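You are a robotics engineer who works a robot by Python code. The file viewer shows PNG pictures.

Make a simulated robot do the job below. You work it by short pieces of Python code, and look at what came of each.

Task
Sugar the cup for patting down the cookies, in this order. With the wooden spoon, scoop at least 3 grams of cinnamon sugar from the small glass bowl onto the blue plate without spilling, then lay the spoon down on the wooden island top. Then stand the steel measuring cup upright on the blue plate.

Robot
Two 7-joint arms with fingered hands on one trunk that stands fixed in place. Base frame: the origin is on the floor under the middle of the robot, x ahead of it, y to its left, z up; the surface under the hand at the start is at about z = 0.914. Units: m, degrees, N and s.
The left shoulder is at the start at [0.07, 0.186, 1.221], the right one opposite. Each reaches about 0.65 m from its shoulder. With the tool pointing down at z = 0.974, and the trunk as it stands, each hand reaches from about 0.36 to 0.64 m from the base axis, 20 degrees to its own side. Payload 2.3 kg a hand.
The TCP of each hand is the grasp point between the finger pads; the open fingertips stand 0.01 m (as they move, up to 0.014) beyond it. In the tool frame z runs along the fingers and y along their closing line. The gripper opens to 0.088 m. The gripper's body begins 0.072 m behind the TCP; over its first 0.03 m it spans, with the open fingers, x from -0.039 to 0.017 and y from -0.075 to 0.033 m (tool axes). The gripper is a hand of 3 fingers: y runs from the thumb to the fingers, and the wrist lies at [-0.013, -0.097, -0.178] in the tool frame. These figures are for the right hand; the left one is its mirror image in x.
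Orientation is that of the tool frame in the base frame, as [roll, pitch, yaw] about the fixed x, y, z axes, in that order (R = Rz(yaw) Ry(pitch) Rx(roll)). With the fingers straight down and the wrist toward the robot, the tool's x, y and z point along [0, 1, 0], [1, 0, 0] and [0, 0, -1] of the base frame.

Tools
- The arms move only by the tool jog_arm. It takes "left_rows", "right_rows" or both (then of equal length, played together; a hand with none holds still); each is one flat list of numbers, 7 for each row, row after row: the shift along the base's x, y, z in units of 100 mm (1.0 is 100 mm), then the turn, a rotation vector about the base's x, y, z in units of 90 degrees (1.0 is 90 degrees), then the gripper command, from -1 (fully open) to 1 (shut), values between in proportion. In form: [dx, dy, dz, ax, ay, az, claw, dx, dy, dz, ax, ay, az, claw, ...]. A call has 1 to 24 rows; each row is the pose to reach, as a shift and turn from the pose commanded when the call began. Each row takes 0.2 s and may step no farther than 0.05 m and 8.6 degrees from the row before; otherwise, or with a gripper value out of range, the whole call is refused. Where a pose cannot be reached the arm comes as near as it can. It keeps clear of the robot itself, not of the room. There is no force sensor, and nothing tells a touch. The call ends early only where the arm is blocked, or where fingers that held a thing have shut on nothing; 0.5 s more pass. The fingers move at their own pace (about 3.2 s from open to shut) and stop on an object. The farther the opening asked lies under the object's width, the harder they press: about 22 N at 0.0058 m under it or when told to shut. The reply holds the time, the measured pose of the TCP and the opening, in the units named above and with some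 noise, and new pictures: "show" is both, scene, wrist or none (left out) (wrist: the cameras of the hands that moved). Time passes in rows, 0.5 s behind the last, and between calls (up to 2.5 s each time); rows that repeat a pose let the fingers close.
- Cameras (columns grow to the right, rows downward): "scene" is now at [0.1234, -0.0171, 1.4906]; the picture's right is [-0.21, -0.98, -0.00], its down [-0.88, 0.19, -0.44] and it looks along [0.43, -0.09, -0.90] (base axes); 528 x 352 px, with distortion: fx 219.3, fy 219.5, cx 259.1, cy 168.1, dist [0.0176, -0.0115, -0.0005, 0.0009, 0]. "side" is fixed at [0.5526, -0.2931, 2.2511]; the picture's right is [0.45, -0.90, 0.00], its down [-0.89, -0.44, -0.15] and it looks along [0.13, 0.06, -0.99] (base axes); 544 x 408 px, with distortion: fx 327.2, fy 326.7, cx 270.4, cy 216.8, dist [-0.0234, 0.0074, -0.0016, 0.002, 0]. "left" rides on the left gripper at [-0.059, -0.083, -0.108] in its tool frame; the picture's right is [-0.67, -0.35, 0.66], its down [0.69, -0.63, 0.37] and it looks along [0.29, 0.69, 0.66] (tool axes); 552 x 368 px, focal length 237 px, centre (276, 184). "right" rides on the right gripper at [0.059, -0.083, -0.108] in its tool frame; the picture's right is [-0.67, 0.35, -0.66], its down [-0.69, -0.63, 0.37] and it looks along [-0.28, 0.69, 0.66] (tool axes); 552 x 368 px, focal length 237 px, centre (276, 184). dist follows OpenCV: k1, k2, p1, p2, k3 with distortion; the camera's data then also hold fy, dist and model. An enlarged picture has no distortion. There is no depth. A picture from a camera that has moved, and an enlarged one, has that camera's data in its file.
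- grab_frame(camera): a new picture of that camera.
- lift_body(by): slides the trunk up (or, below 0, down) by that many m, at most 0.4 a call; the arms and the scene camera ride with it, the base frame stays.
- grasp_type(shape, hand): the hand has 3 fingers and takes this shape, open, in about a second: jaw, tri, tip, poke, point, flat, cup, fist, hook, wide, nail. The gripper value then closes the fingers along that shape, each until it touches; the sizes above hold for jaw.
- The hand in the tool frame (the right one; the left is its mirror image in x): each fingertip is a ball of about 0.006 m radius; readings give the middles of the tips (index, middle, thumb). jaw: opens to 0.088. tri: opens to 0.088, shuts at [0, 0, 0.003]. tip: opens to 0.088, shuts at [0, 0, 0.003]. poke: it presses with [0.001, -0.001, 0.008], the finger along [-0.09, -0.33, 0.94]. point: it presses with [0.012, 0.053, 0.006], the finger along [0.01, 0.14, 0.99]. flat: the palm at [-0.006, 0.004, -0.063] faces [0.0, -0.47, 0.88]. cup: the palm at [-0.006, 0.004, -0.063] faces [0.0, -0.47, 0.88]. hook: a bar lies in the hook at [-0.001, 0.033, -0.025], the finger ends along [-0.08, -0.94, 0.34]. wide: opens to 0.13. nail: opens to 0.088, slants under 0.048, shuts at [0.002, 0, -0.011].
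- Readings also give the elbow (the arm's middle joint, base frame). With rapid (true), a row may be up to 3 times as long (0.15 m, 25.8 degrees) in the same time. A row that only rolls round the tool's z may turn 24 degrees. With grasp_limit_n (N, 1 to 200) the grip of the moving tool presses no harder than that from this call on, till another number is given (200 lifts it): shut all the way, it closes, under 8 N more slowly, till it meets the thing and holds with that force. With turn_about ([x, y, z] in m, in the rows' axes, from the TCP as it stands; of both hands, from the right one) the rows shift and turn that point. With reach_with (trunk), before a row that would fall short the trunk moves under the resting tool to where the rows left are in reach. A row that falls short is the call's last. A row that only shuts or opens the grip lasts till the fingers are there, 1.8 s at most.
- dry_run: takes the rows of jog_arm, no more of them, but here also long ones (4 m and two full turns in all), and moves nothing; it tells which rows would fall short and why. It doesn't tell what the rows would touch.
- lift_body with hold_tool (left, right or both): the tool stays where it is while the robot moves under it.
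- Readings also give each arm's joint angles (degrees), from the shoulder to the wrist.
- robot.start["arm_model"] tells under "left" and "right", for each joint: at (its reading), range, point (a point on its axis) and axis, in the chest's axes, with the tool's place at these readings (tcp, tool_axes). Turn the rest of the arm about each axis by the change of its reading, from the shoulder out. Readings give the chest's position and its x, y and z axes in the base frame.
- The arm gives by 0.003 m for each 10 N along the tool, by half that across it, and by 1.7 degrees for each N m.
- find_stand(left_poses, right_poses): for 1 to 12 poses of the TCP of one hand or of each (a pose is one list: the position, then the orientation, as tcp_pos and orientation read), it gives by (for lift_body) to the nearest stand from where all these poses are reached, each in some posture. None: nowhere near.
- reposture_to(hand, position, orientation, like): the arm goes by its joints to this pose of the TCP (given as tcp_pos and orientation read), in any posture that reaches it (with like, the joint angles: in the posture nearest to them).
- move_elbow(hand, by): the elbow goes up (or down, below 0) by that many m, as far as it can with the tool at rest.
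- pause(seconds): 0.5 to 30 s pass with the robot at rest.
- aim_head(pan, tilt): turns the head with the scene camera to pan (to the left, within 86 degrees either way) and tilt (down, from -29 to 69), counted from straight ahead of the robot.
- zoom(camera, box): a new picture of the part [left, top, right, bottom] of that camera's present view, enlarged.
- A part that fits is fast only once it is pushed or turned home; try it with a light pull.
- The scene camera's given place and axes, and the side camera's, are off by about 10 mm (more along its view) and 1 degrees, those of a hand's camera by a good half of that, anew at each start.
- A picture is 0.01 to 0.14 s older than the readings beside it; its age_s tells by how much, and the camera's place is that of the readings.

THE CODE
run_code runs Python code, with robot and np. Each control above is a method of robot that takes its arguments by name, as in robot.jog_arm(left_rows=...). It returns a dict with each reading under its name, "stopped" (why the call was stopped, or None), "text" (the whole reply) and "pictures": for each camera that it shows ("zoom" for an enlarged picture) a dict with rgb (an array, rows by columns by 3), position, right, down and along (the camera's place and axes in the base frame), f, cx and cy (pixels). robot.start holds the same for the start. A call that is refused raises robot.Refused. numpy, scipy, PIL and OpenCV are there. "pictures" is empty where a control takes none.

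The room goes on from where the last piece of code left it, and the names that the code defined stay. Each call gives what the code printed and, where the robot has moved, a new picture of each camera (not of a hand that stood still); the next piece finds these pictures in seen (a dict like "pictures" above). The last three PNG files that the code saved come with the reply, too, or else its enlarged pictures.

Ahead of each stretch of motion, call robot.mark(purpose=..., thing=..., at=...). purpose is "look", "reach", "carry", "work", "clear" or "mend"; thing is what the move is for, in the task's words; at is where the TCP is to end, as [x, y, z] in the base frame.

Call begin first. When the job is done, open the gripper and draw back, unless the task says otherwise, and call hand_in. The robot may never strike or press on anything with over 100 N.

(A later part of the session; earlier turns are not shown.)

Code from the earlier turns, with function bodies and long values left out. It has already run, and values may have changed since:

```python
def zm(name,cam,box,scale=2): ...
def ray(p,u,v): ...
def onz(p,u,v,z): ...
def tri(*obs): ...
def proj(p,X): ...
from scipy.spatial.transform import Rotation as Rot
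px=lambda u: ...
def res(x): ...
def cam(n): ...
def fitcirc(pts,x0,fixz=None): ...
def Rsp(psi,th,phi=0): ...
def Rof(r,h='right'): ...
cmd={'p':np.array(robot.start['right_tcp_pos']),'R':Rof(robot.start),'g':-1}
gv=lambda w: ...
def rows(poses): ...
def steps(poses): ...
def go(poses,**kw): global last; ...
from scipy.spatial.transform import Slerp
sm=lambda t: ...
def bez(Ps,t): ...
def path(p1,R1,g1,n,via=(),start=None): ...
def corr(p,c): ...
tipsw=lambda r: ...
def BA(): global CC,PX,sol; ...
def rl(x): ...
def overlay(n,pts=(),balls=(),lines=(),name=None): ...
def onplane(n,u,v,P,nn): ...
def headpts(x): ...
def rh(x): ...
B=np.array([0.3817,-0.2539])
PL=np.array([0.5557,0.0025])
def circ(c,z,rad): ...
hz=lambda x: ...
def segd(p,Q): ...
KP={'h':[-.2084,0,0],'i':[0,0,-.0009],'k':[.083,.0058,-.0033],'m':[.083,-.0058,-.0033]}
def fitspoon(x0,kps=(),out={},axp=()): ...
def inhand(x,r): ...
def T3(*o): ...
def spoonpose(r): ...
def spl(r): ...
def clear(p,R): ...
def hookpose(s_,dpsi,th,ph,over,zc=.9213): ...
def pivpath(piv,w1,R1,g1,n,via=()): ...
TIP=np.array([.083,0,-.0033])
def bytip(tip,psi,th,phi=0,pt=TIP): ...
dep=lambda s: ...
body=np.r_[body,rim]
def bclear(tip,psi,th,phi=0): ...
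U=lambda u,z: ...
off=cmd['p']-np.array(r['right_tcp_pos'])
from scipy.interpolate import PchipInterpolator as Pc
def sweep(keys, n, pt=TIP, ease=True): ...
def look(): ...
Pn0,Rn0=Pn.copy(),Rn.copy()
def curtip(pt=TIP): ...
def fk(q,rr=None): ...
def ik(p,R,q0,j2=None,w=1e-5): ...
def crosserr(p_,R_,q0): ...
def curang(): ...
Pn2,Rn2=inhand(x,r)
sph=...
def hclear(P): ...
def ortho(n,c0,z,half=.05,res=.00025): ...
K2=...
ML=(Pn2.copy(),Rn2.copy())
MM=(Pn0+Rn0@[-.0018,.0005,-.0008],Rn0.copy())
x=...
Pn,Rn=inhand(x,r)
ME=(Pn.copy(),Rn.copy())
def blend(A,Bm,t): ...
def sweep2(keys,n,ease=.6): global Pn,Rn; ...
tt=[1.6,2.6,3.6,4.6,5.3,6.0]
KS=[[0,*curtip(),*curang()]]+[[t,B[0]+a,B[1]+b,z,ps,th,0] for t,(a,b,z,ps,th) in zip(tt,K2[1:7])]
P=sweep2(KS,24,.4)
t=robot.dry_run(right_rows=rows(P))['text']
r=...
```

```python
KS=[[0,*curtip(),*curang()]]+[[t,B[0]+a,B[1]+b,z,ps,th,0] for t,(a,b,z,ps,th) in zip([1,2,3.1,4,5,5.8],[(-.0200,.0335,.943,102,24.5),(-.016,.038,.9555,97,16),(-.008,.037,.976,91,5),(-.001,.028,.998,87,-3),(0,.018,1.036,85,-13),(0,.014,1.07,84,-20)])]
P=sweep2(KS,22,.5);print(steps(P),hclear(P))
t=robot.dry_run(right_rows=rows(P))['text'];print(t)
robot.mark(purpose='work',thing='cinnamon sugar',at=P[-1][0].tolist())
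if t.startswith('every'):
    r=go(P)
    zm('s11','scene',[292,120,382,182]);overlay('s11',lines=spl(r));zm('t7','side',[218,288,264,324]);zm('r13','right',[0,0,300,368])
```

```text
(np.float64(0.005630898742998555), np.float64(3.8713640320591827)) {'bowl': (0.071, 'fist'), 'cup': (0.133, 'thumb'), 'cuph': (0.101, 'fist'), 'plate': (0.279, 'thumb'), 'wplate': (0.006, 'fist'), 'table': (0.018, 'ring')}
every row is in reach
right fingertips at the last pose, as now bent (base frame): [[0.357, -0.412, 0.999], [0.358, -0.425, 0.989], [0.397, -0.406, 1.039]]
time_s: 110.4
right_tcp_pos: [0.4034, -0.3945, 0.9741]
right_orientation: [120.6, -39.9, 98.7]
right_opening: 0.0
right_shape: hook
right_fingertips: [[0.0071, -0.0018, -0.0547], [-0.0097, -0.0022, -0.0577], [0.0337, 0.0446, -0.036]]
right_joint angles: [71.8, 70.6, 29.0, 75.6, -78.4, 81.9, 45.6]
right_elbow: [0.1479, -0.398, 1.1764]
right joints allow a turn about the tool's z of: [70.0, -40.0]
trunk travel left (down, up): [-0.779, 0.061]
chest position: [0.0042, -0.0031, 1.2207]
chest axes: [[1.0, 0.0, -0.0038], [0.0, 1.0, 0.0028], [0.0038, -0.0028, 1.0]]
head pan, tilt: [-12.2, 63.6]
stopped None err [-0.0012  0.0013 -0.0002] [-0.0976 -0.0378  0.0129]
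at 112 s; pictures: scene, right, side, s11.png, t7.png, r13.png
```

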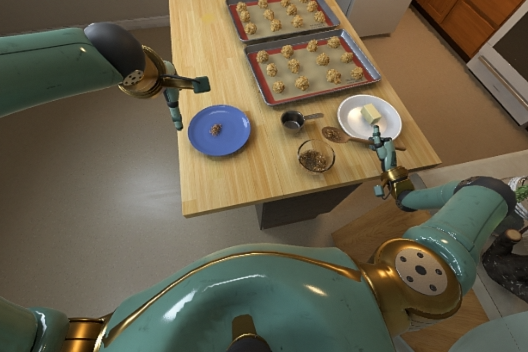

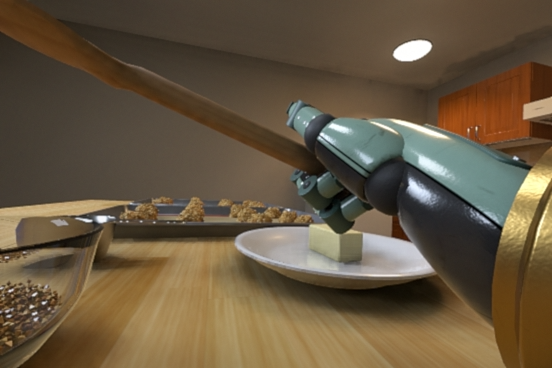

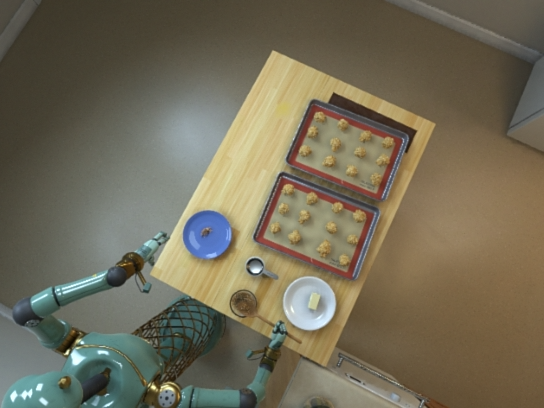

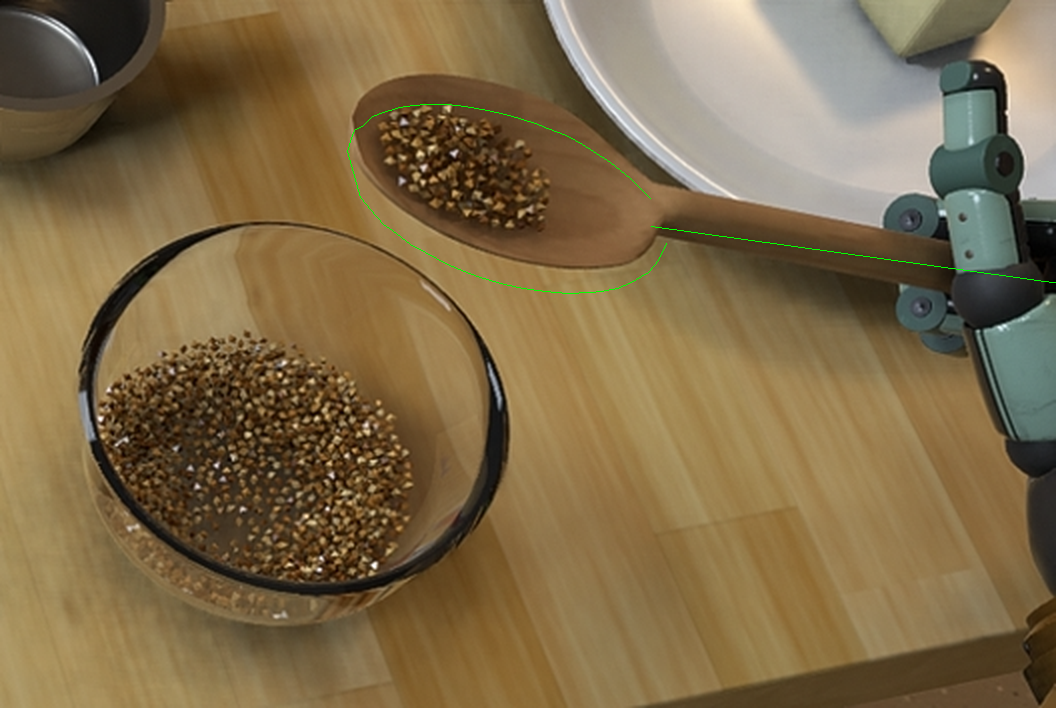

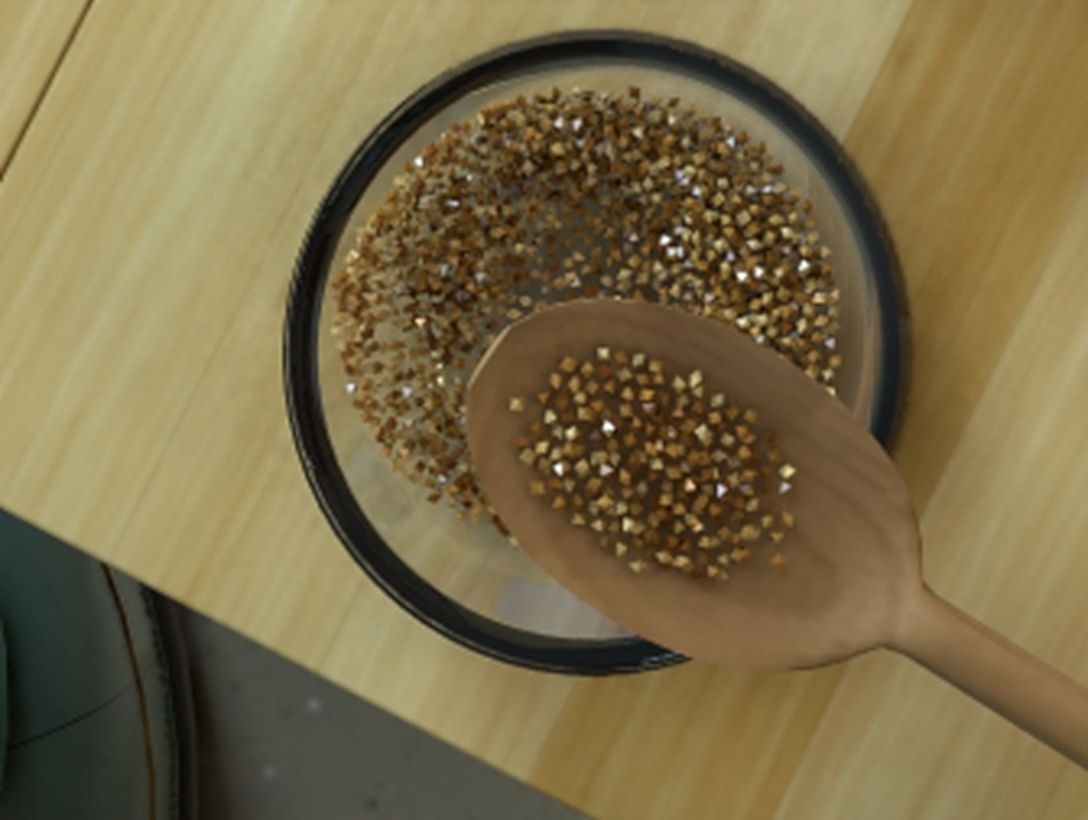

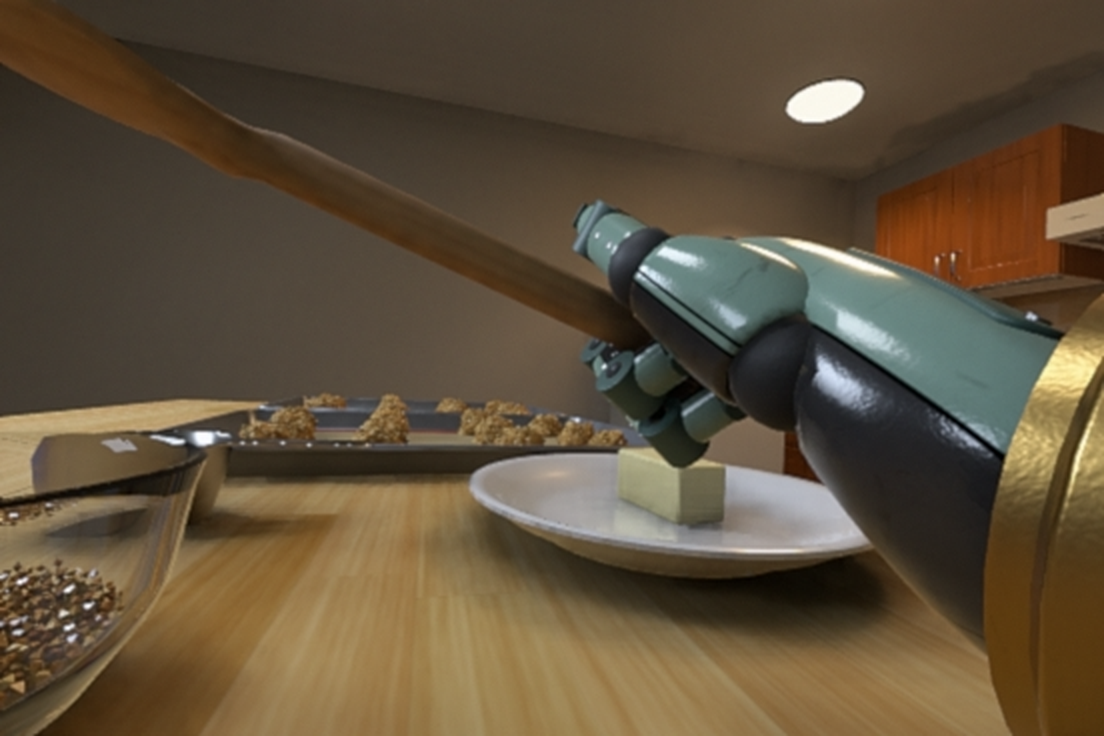

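```python
for o in [(('l8',911,281),('s15',761,461),('t10',617,644)),(('l8',877,364),('s15',709,497),('t10',560,647)),(('l8',585,251),('s15',597,336),('t10',589,448)),(('l8',573,561),('s15',460,509),('t10',392,528)),(('l8',522,72),('s15',639,208),('t10',695,361))]:
    X,e=tri(*[(cam(n),px(u),px(v)) for n,u,v in o]);print(X,X[:2]-PL,max(e))
print([np.linalg.norm(onz(cam('t10'),px(u),px(v),.919)[:2]-PL) for u,v in[(175,400),(200,580),(345,790),(570,65)]])
Pn,Rn=blend(ML,MM,.7)
DT=np.array([PL[0]+.002,PL[1]+.028])
KC=[[0,*curtip(),*curang()],[1.0,.392,-.208,1.08,82,-16,0],[2.2,.44,-.13,1.085,74,-10,0],[3.3,.505,-.04,1.07,64,-6,0],[4.3,*(DT-[.012,.012]),1.03,58,-1,0],[5.4,*DT,.966,58,11,0]]
PC=sweep(KC,24);c=hclear(PC);print(steps(PC),c)
KD=[[0,*DT,.966,58,11,0],[1,*DT,.945,59,22,1],[2,*DT,.936,62,35,2],[3,*(DT-[.001,.001]),.934,66,47,2],[4,*(DT-[.002,.003]),.934,70,58,2]]
PD=sweep(KD,16);print(hclear(PD))
t=robot.dry_run(right_rows=rows(PC[1::2]+PD[1::2]))['text'];print(t)
if t.startswith('every') and c['bowl'][0]>.015:
    robot.mark(purpose='carry',thing='cinnamon sugar',at=PC[-1][0].tolist())
    r=go(PC)
    if r['stopped'] is None:
        robot.mark(purpose='work',thing='cinnamon sugar',at=PD[-1][0].tolist())
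        r=go(PD)
    zm('s11','scene',[185,100,265,160]);overlay('s11',lines=spl(r));zm('l7','left',[330,140,440,235])
```

```text
[ 0.5357 -0.0168  0.9217] [-0.02   -0.0193] 0.0008
[ 0.5319 -0.0101  0.9219] [-0.0238 -0.0126] 0.0009
[ 0.5579 -0.0006  0.9211] [ 0.0022 -0.0031] 0.0008
[0.5361 0.0185 0.922 ] [-0.0196  0.016 ] 0.0009
[ 0.575  -0.0081  0.9217] [ 0.0193 -0.0106] 0.001
[np.float64(0.054553724039105474), np.float64(0.05282627023989246), np.float64(0.054834169618238185), np.float64(0.05389093486804617)]
(np.float64(0.027516762488281468), np.float64(3.0100392369130344)) {'bowl': (0.021, 'ring'), 'cup': (0.057, 'fist'), 'cuph': (0.097, 'fist'), 'plate': (0.062, 'fist'), 'wplate': (0.026, 'fist'), 'table': (0.032, 'ring')}
{'bowl': (0.043, 'end'), 'cup': (0.058, 'fist'), 'cuph': (0.119, 'fist'), 'plate': (0.062, 'fist'), 'wplate': (0.177, 'end'), 'table': (0.034, 'cam')}
every row is in reach
right fingertips at the last pose, as now bent (base frame): [[0.513, -0.069, 1.087], [0.51, -0.08, 1.098], [0.564, -0.045, 1.084]]
time_s: 117.7
right_tcp_pos: [0.4956, -0.1392, 0.9589]
right_orientation: [128.7, -9.8, 69.6]
right_opening: 0.0
right_shape: hook
right_fingertips: [[0.007, -0.0008, -0.0554], [-0.0084, -0.0035, -0.0574], [0.0337, 0.0446, -0.036]]
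right_joint angles: [68.6, 20.5, 56.8, 92.9, -15.6, 103.5, -41.7]
right_elbow: [0.2692, -0.2502, 1.1273]
right joints allow a turn about the tool's z of: [280.0, -360.0]
trunk travel left (down, up): [-0.779, 0.061]
chest position: [0.0057, -0.0002, 1.221]
chest axes: [[1.0, 0.0, -0.005], [0.0, 1.0, 0.0004], [0.005, -0.0004, 1.0]]
head pan, tilt: [-12.2, 63.6]
stopped None err [-0.0004  0.0015 -0.0004] [ 0.1806 -0.1266  0.1474]
time_s: 121.3
right_tcp_pos: [0.5456, -0.1023, 1.0573]
right_orientation: [140.8, 36.1, 83.6]
right_opening: 0.0
right_shape: hook
right_fingertips: [[0.0071, -0.0021, -0.0552], [-0.0084, -0.0035, -0.0574], [0.0337, 0.0446, -0.036]]
right_joint angles: [96.4, 13.5, 58.3, 94.6, 15.2, 87.0, -96.3]
right_elbow: [0.2956, -0.2189, 1.2348]
right joints allow a turn about the tool's z of: [70.0, -60.0]
trunk travel left (down, up): [-0.779, 0.061]
chest position: [0.0062, 0.0003, 1.2212]
chest axes: [[1.0, 0.0, -0.0054], [0.0, 1.0, 0.0], [0.0054, 0.0, 1.0]]
head pan, tilt: [-12.2, 63.6]
stopped None err [-0.0011  0.0025 -0.0009] [0.0728 0.3028 0.2512]
at 122 s; pictures: scene, right, side, s11.png, l7.png
```

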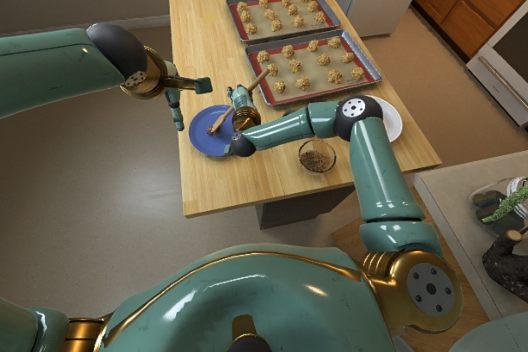

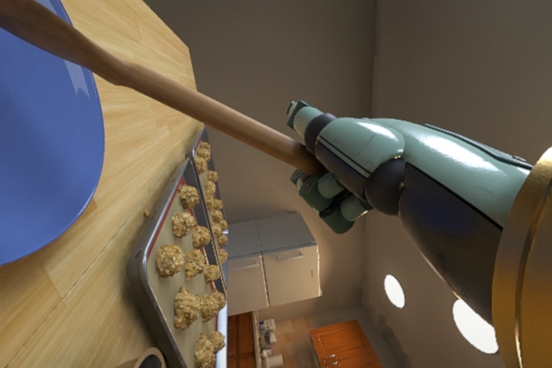

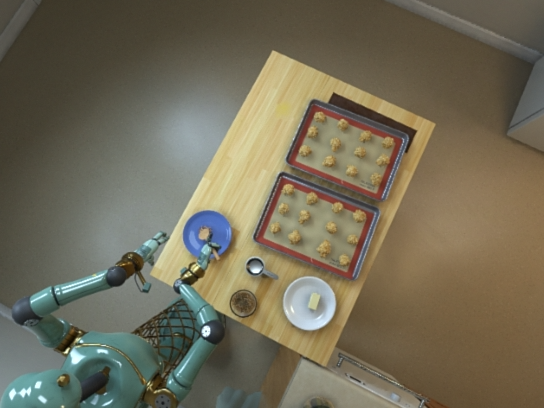

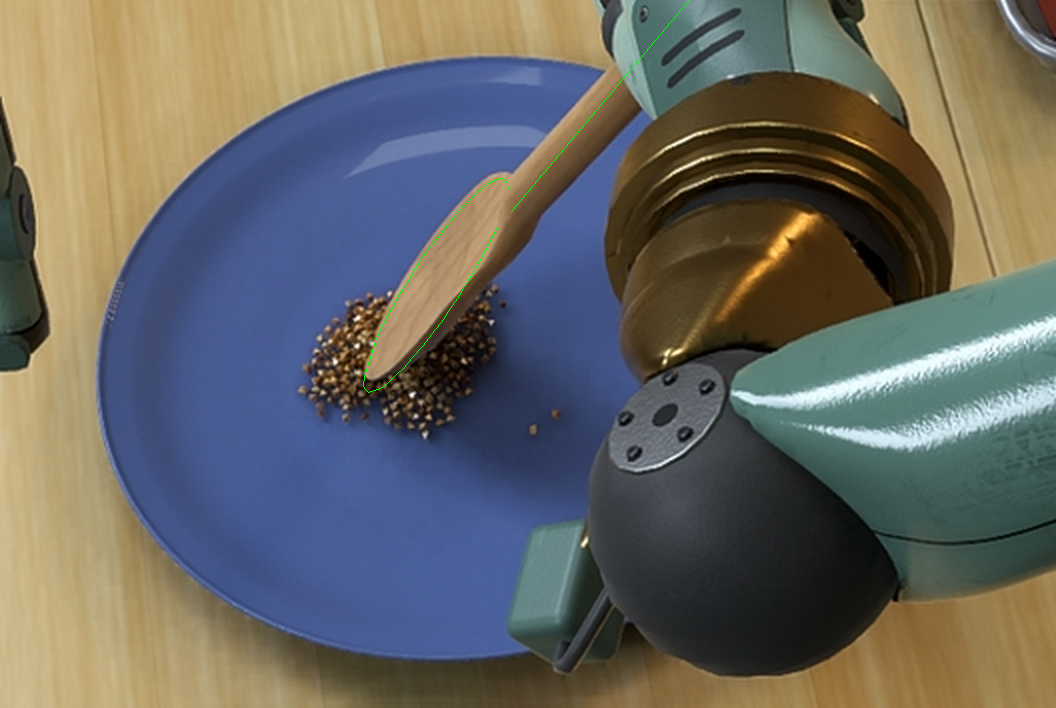

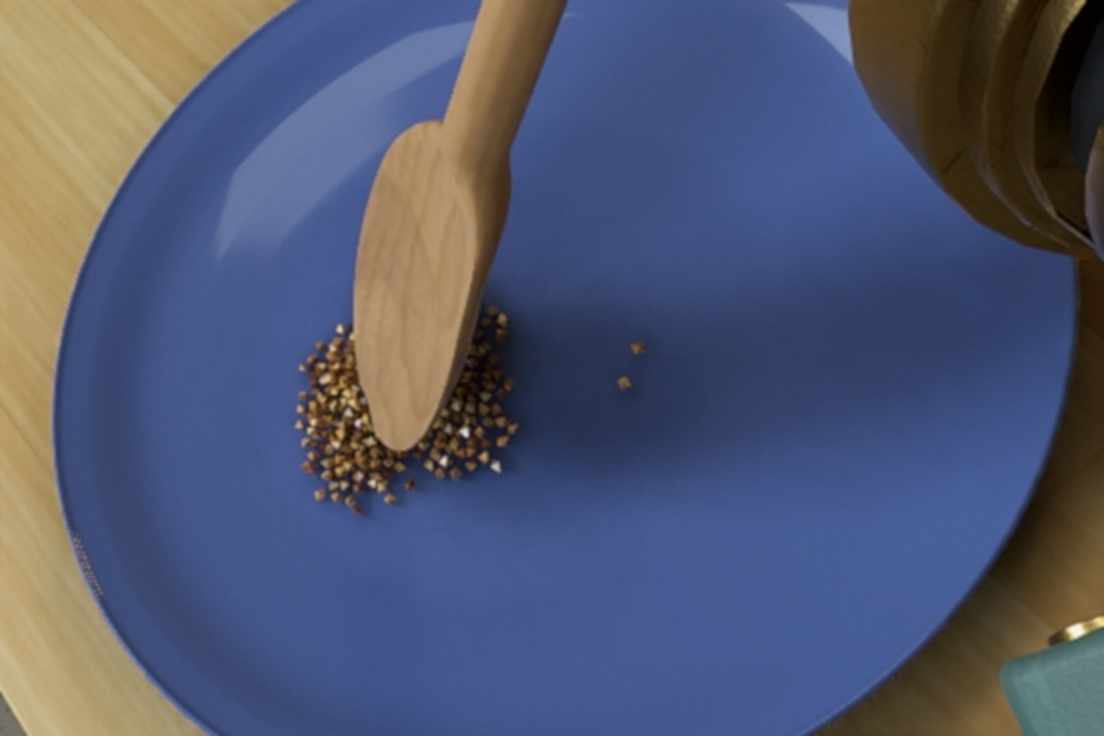

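```python
Pn,Rn=blend(ML,MM,.5)
RA=Rsp(105,-5,-15)
gp=Pn+Rn@[-.111,0,0]
pA=np.array([.416,-.090,0])-RA@gp
W=pA+(Pn+body@Rn.T)@RA.T;pA[2]+=.9175-W[:,2].min();W=pA+(Pn+body@Rn.T)@RA.T
print(pA,'grasp',pA+RA@gp,'tip',pA+RA@(Pn+Rn@TIP),'low',W[W[:,2].argmin()],'end',pA+RA@(Pn+Rn@KP['h']))
RB=Rsp(105,14,-20);hb=np.array([0,.031,-.025])
pB=np.array([.420,-.097,0])-RB@hb;tips_o=np.array([[.007,.0285,-.0135],[-.009,.032,-.0078],[.0415,.041,-.035]]);pB[2]=.9225-(tips_o@RB.T)[:,2].min()
print(pB,pB+tips_o@RB.T,pB+RB@hb)
PA=path(pA+off,RA,1,22,via=[cmd['p']+[-.015,-.005,.05],pA+off+[0,0,.09]])
print(steps(PA),hclear(PA),hclear([(pB+off,RB,1)]))
for p_,R_,_ in PA[::2]:
    W=p_-off+(Pn+body@Rn.T)@R_.T;print(W[W[:,2].argmin()],p_+R_@sph['wrist'][0])
print(robot.dry_run(right_rows=rows(PA+[(pB+off,RB,1)]))['text'])
```

```text
[ 0.4224 -0.0841  0.929 ] grasp [ 0.416  -0.09    0.9837] tip [0.3605 0.0865 0.9251] low [0.3759 0.0781 0.9175] end [ 0.4447 -0.1779  1.0143]
[ 0.4023 -0.1103  0.9026] [[ 0.4205 -0.0928  0.9227]
 [ 0.4298 -0.1074  0.9225]
 [ 0.4145 -0.0536  0.9381]] [ 0.42   -0.097   0.9357]
(np.float64(0.017507056322595266), np.float64(3.349486343939201)) {'bowl': (0.056, 'end'), 'cup': (0.076, 'end'), 'cuph': (0.119, 'end'), 'plate': (0.04, 'thumb'), 'wplate': (0.197, 'end'), 'table': (0.033, 'fist')} {'bowl': (0.046, 'end'), 'cup': (0.102, 'end'), 'cuph': (0.142, 'end'), 'plate': (0.043, 'thumb'), 'wplate': (0.208, 'end'), 'table': (0.006, 'fist')}
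[0.5555 0.0254 0.9334] [ 0.3638 -0.0492  1.1284]
[0.5507 0.0282 0.9428] [ 0.3621 -0.0538  1.1395]
[0.5379 0.0344 0.9563] [ 0.3568 -0.0617  1.1552]
[0.5149 0.0436 0.9677] [ 0.3467 -0.0716  1.1681]
[0.4846 0.0545 0.9731] [ 0.3322 -0.0828  1.1724]
[0.4508 0.0655 0.9708] [ 0.3159 -0.0946  1.166 ]
[0.4232 0.0723 0.9617] [ 0.3016 -0.1068  1.1499]
[0.3992 0.0778 0.9488] [ 0.2925 -0.1192  1.128 ]
[0.3824 0.0816 0.9355] [ 0.29   -0.1308  1.105 ]
[0.379  0.0779 0.9245] [ 0.292  -0.1403  1.086 ]
[0.3761 0.0781 0.9183] [ 0.2949 -0.1459  1.075 ]
every row is in reach
right fingertips at the last pose, as now bent (base frame): [[0.377, -0.097, 0.95], [0.38, -0.112, 0.955], [0.419, -0.06, 0.941]]
at 122 s; pictures: scene, side
```

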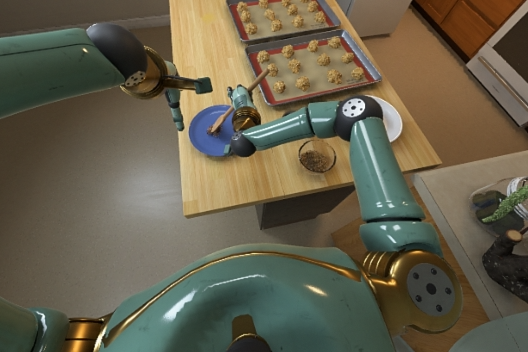

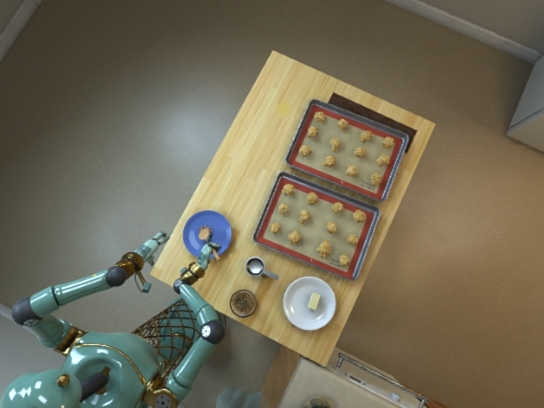

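```python
robot.mark(purpose='carry',thing='wooden spoon',at=pB.tolist())
r=go(PA)
zm('s9','scene',[178,110,330,222]);overlay('s9',lines=spl(r));zm('l6','left',[330,150,552,368]);overlay('l6',lines=spl(r));zm('l8','left',[345,165,405,215])
```

```text
time_s: 126.3
right_tcp_pos: [0.4222, -0.0851, 0.9281]
right_orientation: [165.1, -5.2, 105.2]
right_opening: 0.0
right_shape: hook
right_fingertips: [[0.0071, -0.0021, -0.0552], [-0.0084, -0.0035, -0.0574], [0.0337, 0.0446, -0.036]]
right_joint angles: [80.3, 42.4, 61.1, 118.0, 3.7, 54.7, -75.2]
right_elbow: [0.2505, -0.3279, 1.1761]
right joints allow a turn about the tool's z of: [330.0, -210.0]
trunk travel left (down, up): [-0.779, 0.061]
chest position: [0.0061, -0.0009, 1.2214]
chest axes: [[1.0, 0.0, -0.0047], [0.0, 1.0, 0.001], [0.0047, -0.001, 1.0]]
head pan, tilt: [-12.2, 63.6]
stopped None err [-0.0015  0.0005 -0.0003] [0.1671 0.1483 0.2089]
at 126 s; pictures: scene, right, side, s9.png, l6.png, l8.png
```

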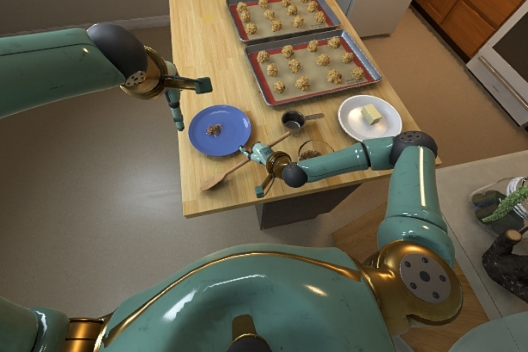

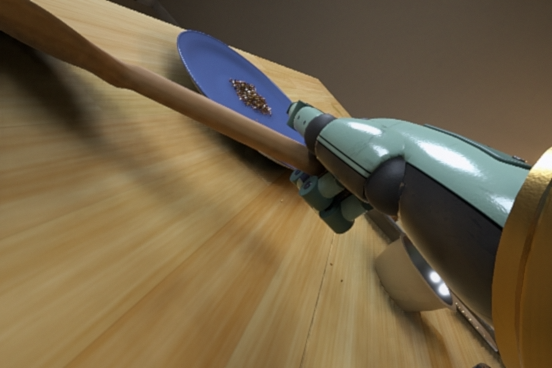

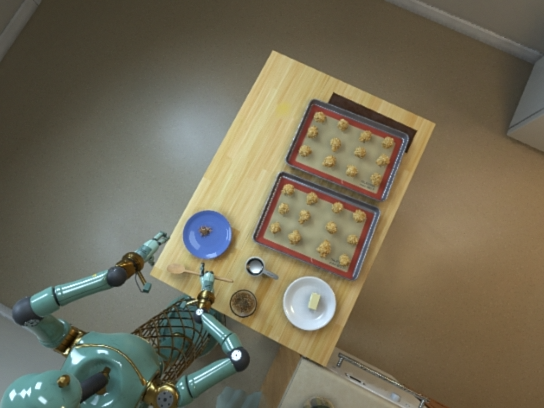

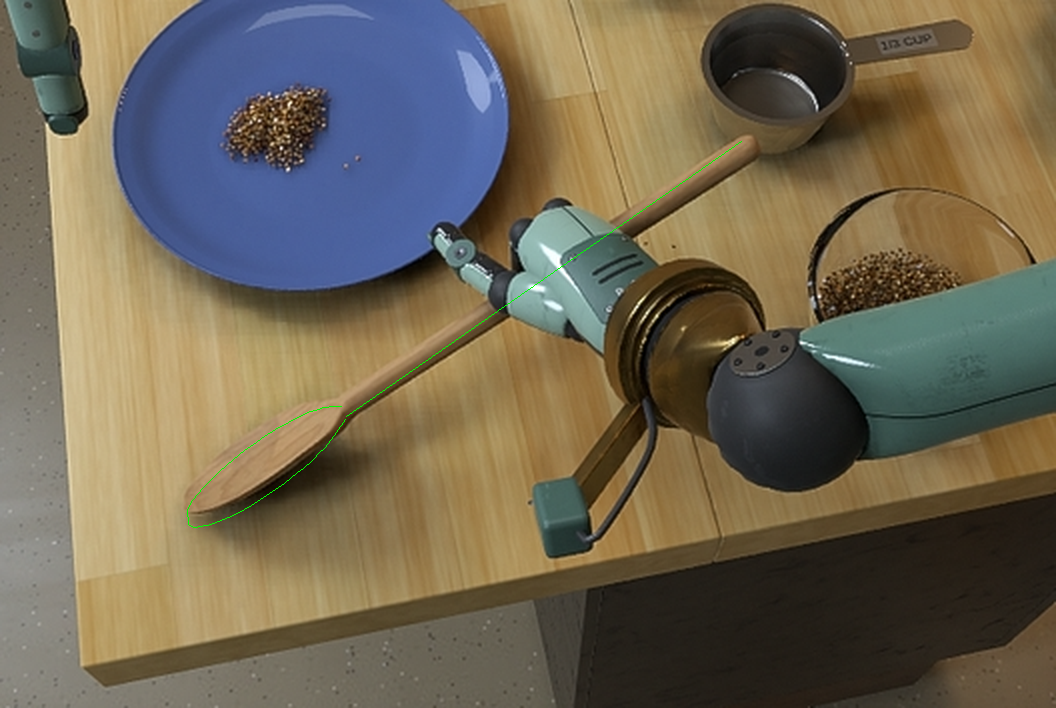

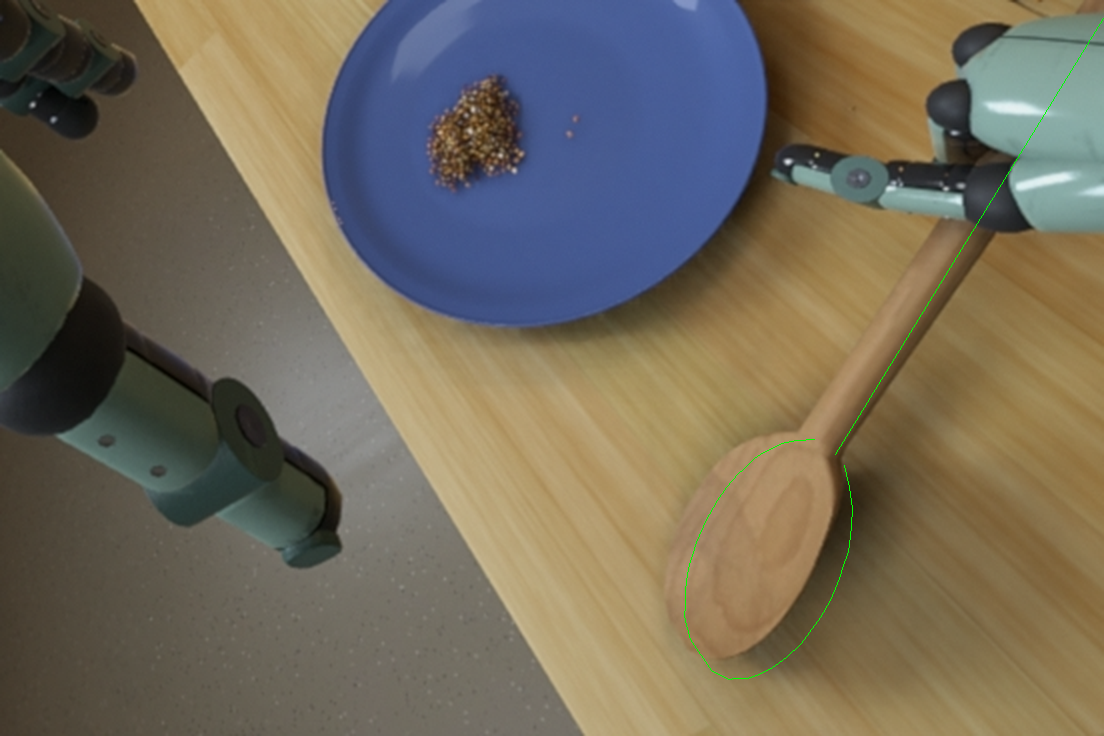

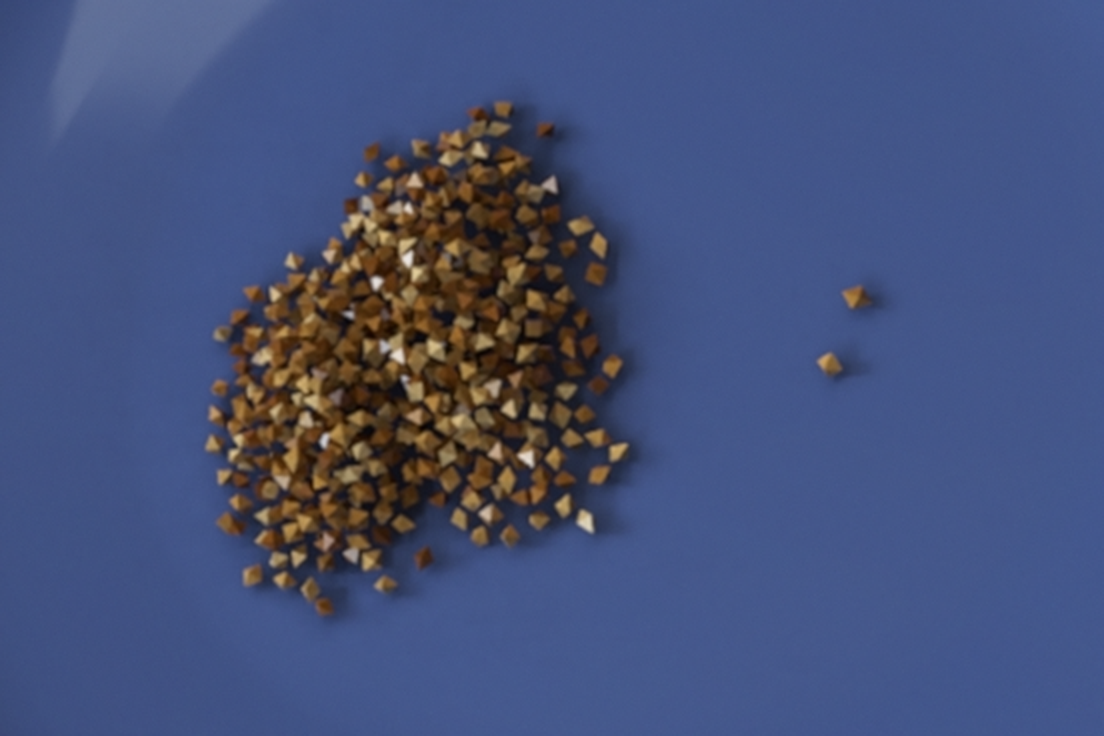

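```python
p=cmd['p']-[0,0,.005]
P=[((p+cmd['p'])/2,RA,1),(p,RA,1),(p,RA,.8),(p,RA,.6),(p,RA,.35),(p,RA,.1)]
r=go(P)
zm('s9','scene',[178,110,330,222]);zm('l6','left',[330,150,552,368]);zm('r10','right',[0,0,552,368])
```

```text
time_s: 128.6
right_tcp_pos: [0.4229, -0.0835, 0.9231]
right_orientation: [165.1, -5.2, 105.0]
right_opening: 0.0219
right_shape: hook
right_fingertips: [[0.0059, 0.014, -0.0244], [-0.0076, 0.0104, -0.025], [0.0404, 0.0409, -0.0352]]
right_joint angles: [79.2, 41.8, 61.0, 116.8, 2.5, 54.3, -74.4]
right_elbow: [0.2464, -0.3243, 1.1752]
right joints allow a turn about the tool's z of: [330.0, -210.0]
trunk travel left (down, up): [-0.779, 0.061]
chest position: [0.0061, -0.0009, 1.2214]
chest axes: [[1.0, 0.0, -0.0047], [0.0, 1.0, 0.001], [0.0047, -0.001, 1.0]]
head pan, tilt: [-12.2, 63.6]
stopped None err [-0.0008  0.0021 -0.0003] [0.1674 0.148  0.0089]
at 129 s; pictures: scene, right, side, s9.png, l6.png, r10.png
```

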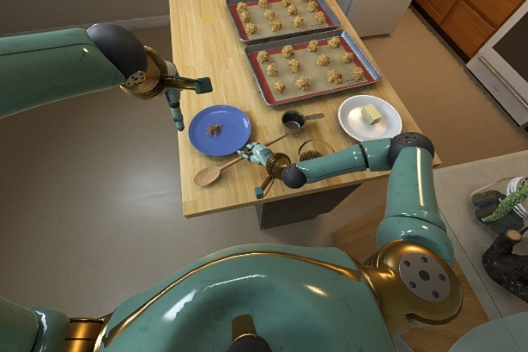

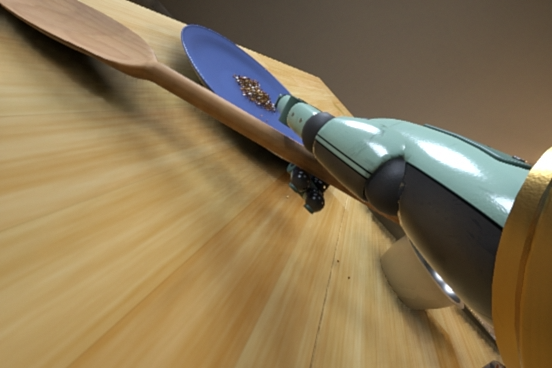

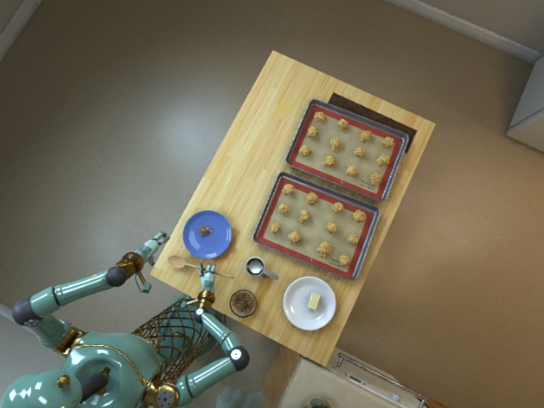

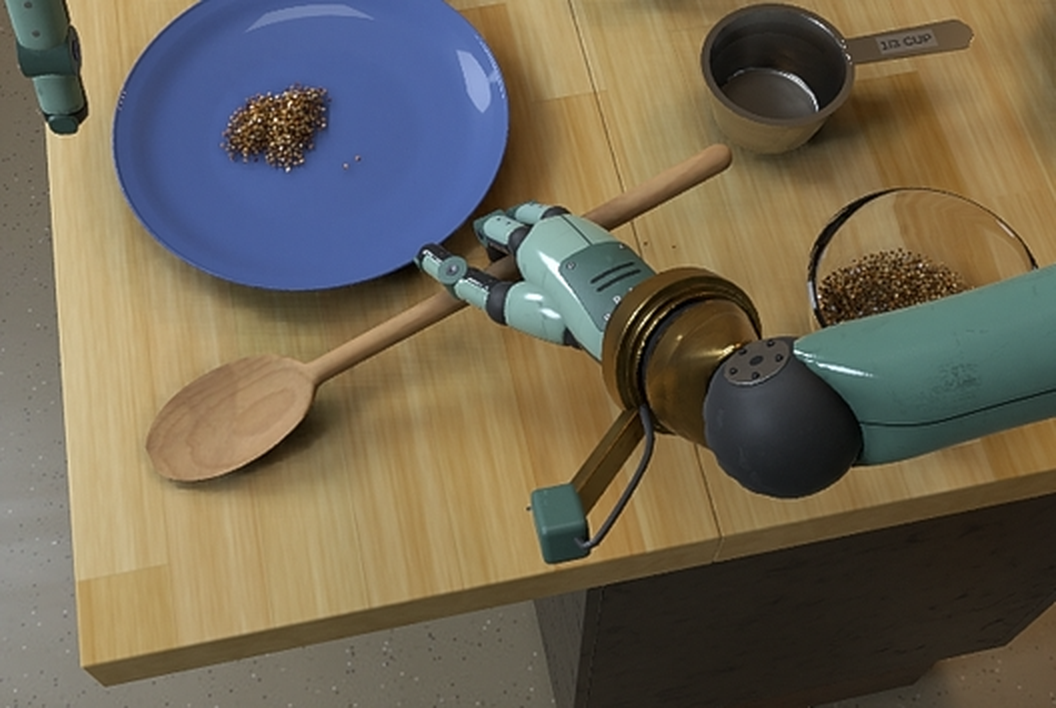

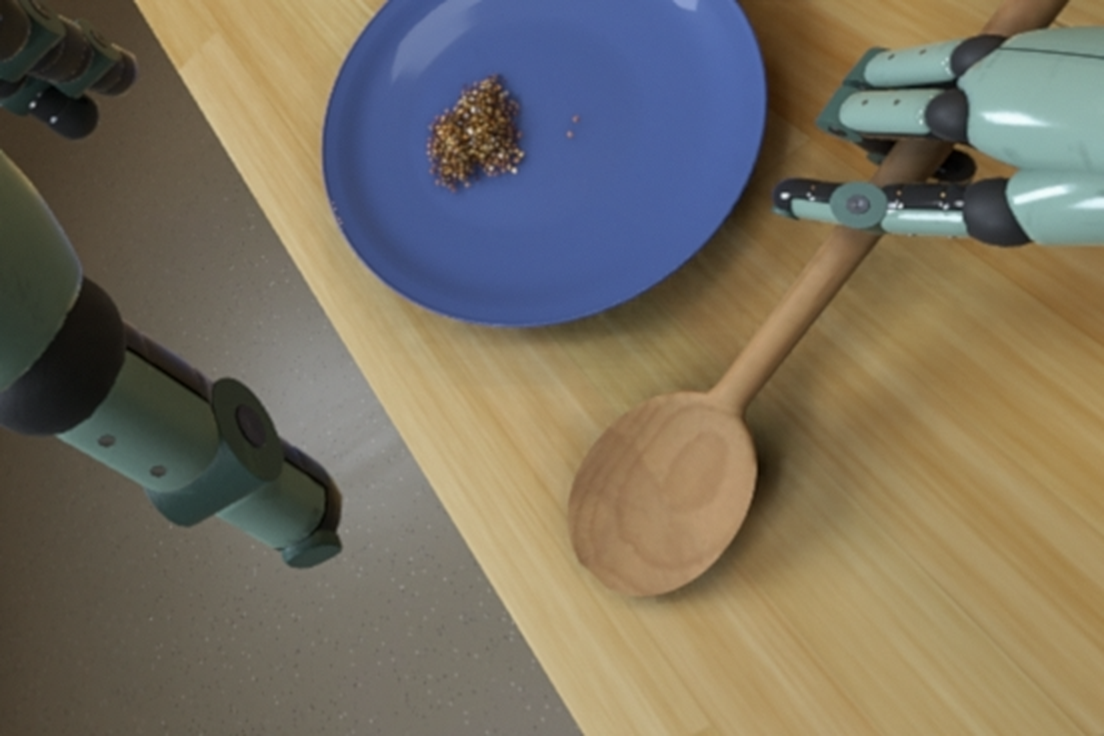

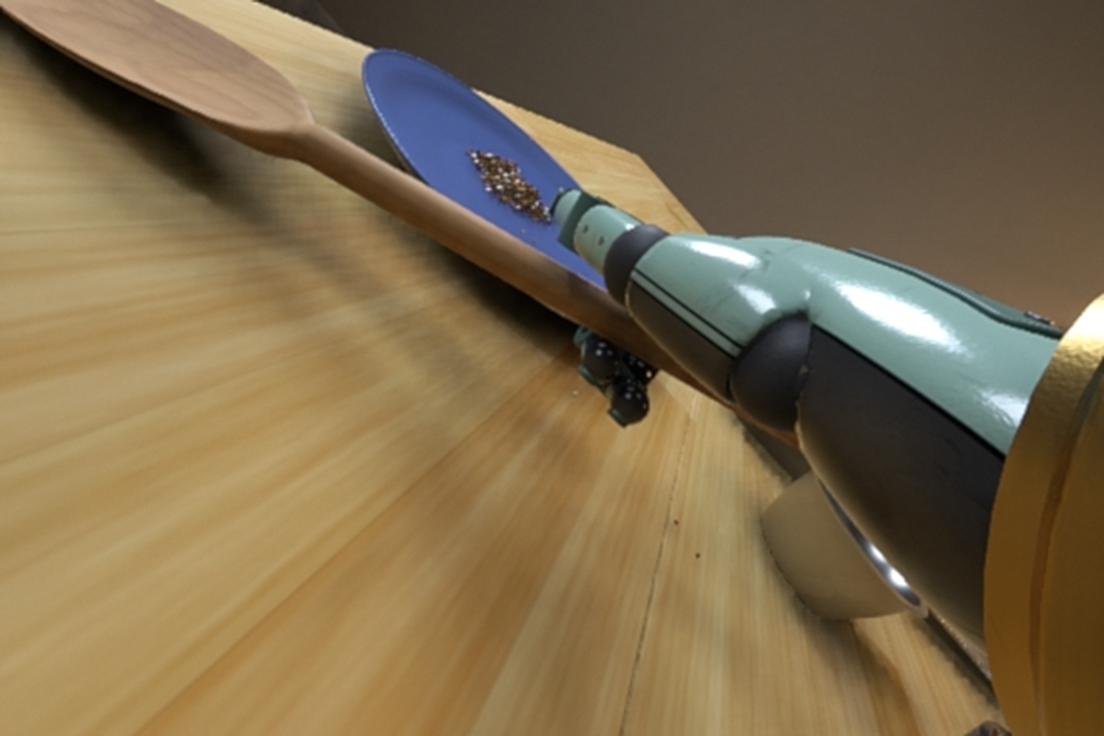

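```python
P=path(pB+off,RB,-.1,9)+[(pB+off,RB,-.4),(pB+off,RB,-.7),(pB+off,RB,-1)]
r=go(P);print(tipsw(r))
zm('s9','scene',[178,110,330,222]);zm('l6','left',[330,150,552,368]);zm('r10','right',[0,0,552,368])
```

```text
time_s: 131.6
right_tcp_pos: [0.4019, -0.1102, 0.9021]
right_orientation: [160.0, 13.8, 104.8]
right_opening: 0.0399
right_shape: hook
right_fingertips: [[0.0066, 0.0288, -0.0128], [-0.0084, 0.0312, -0.009], [0.0417, 0.0394, -0.0343]]
right_joint angles: [74.0, 36.1, 53.4, 119.7, -9.6, 77.0, -79.0]
right_elbow: [0.2538, -0.3053, 1.1563]
right joints allow a turn about the tool's z of: [60.0, -300.0]
trunk travel left (down, up): [-0.779, 0.061]
chest position: [0.0058, -0.0007, 1.2214]
chest axes: [[1.0, 0.0, -0.0045], [0.0, 1.0, 0.0008], [0.0045, -0.0008, 1.0]]
head pan, tilt: [-12.2, 63.6]
stopped None err [-0.0016  0.0016  0.0002] [ 0.1933  0.0514 -0.2   ]
[[ 0.4209 -0.0932  0.9218]
 [ 0.4282 -0.107   0.9227]
 [ 0.4132 -0.054   0.9365]]
at 132 s; pictures: scene, right, side, s9.png, l6.png, r10.png
```

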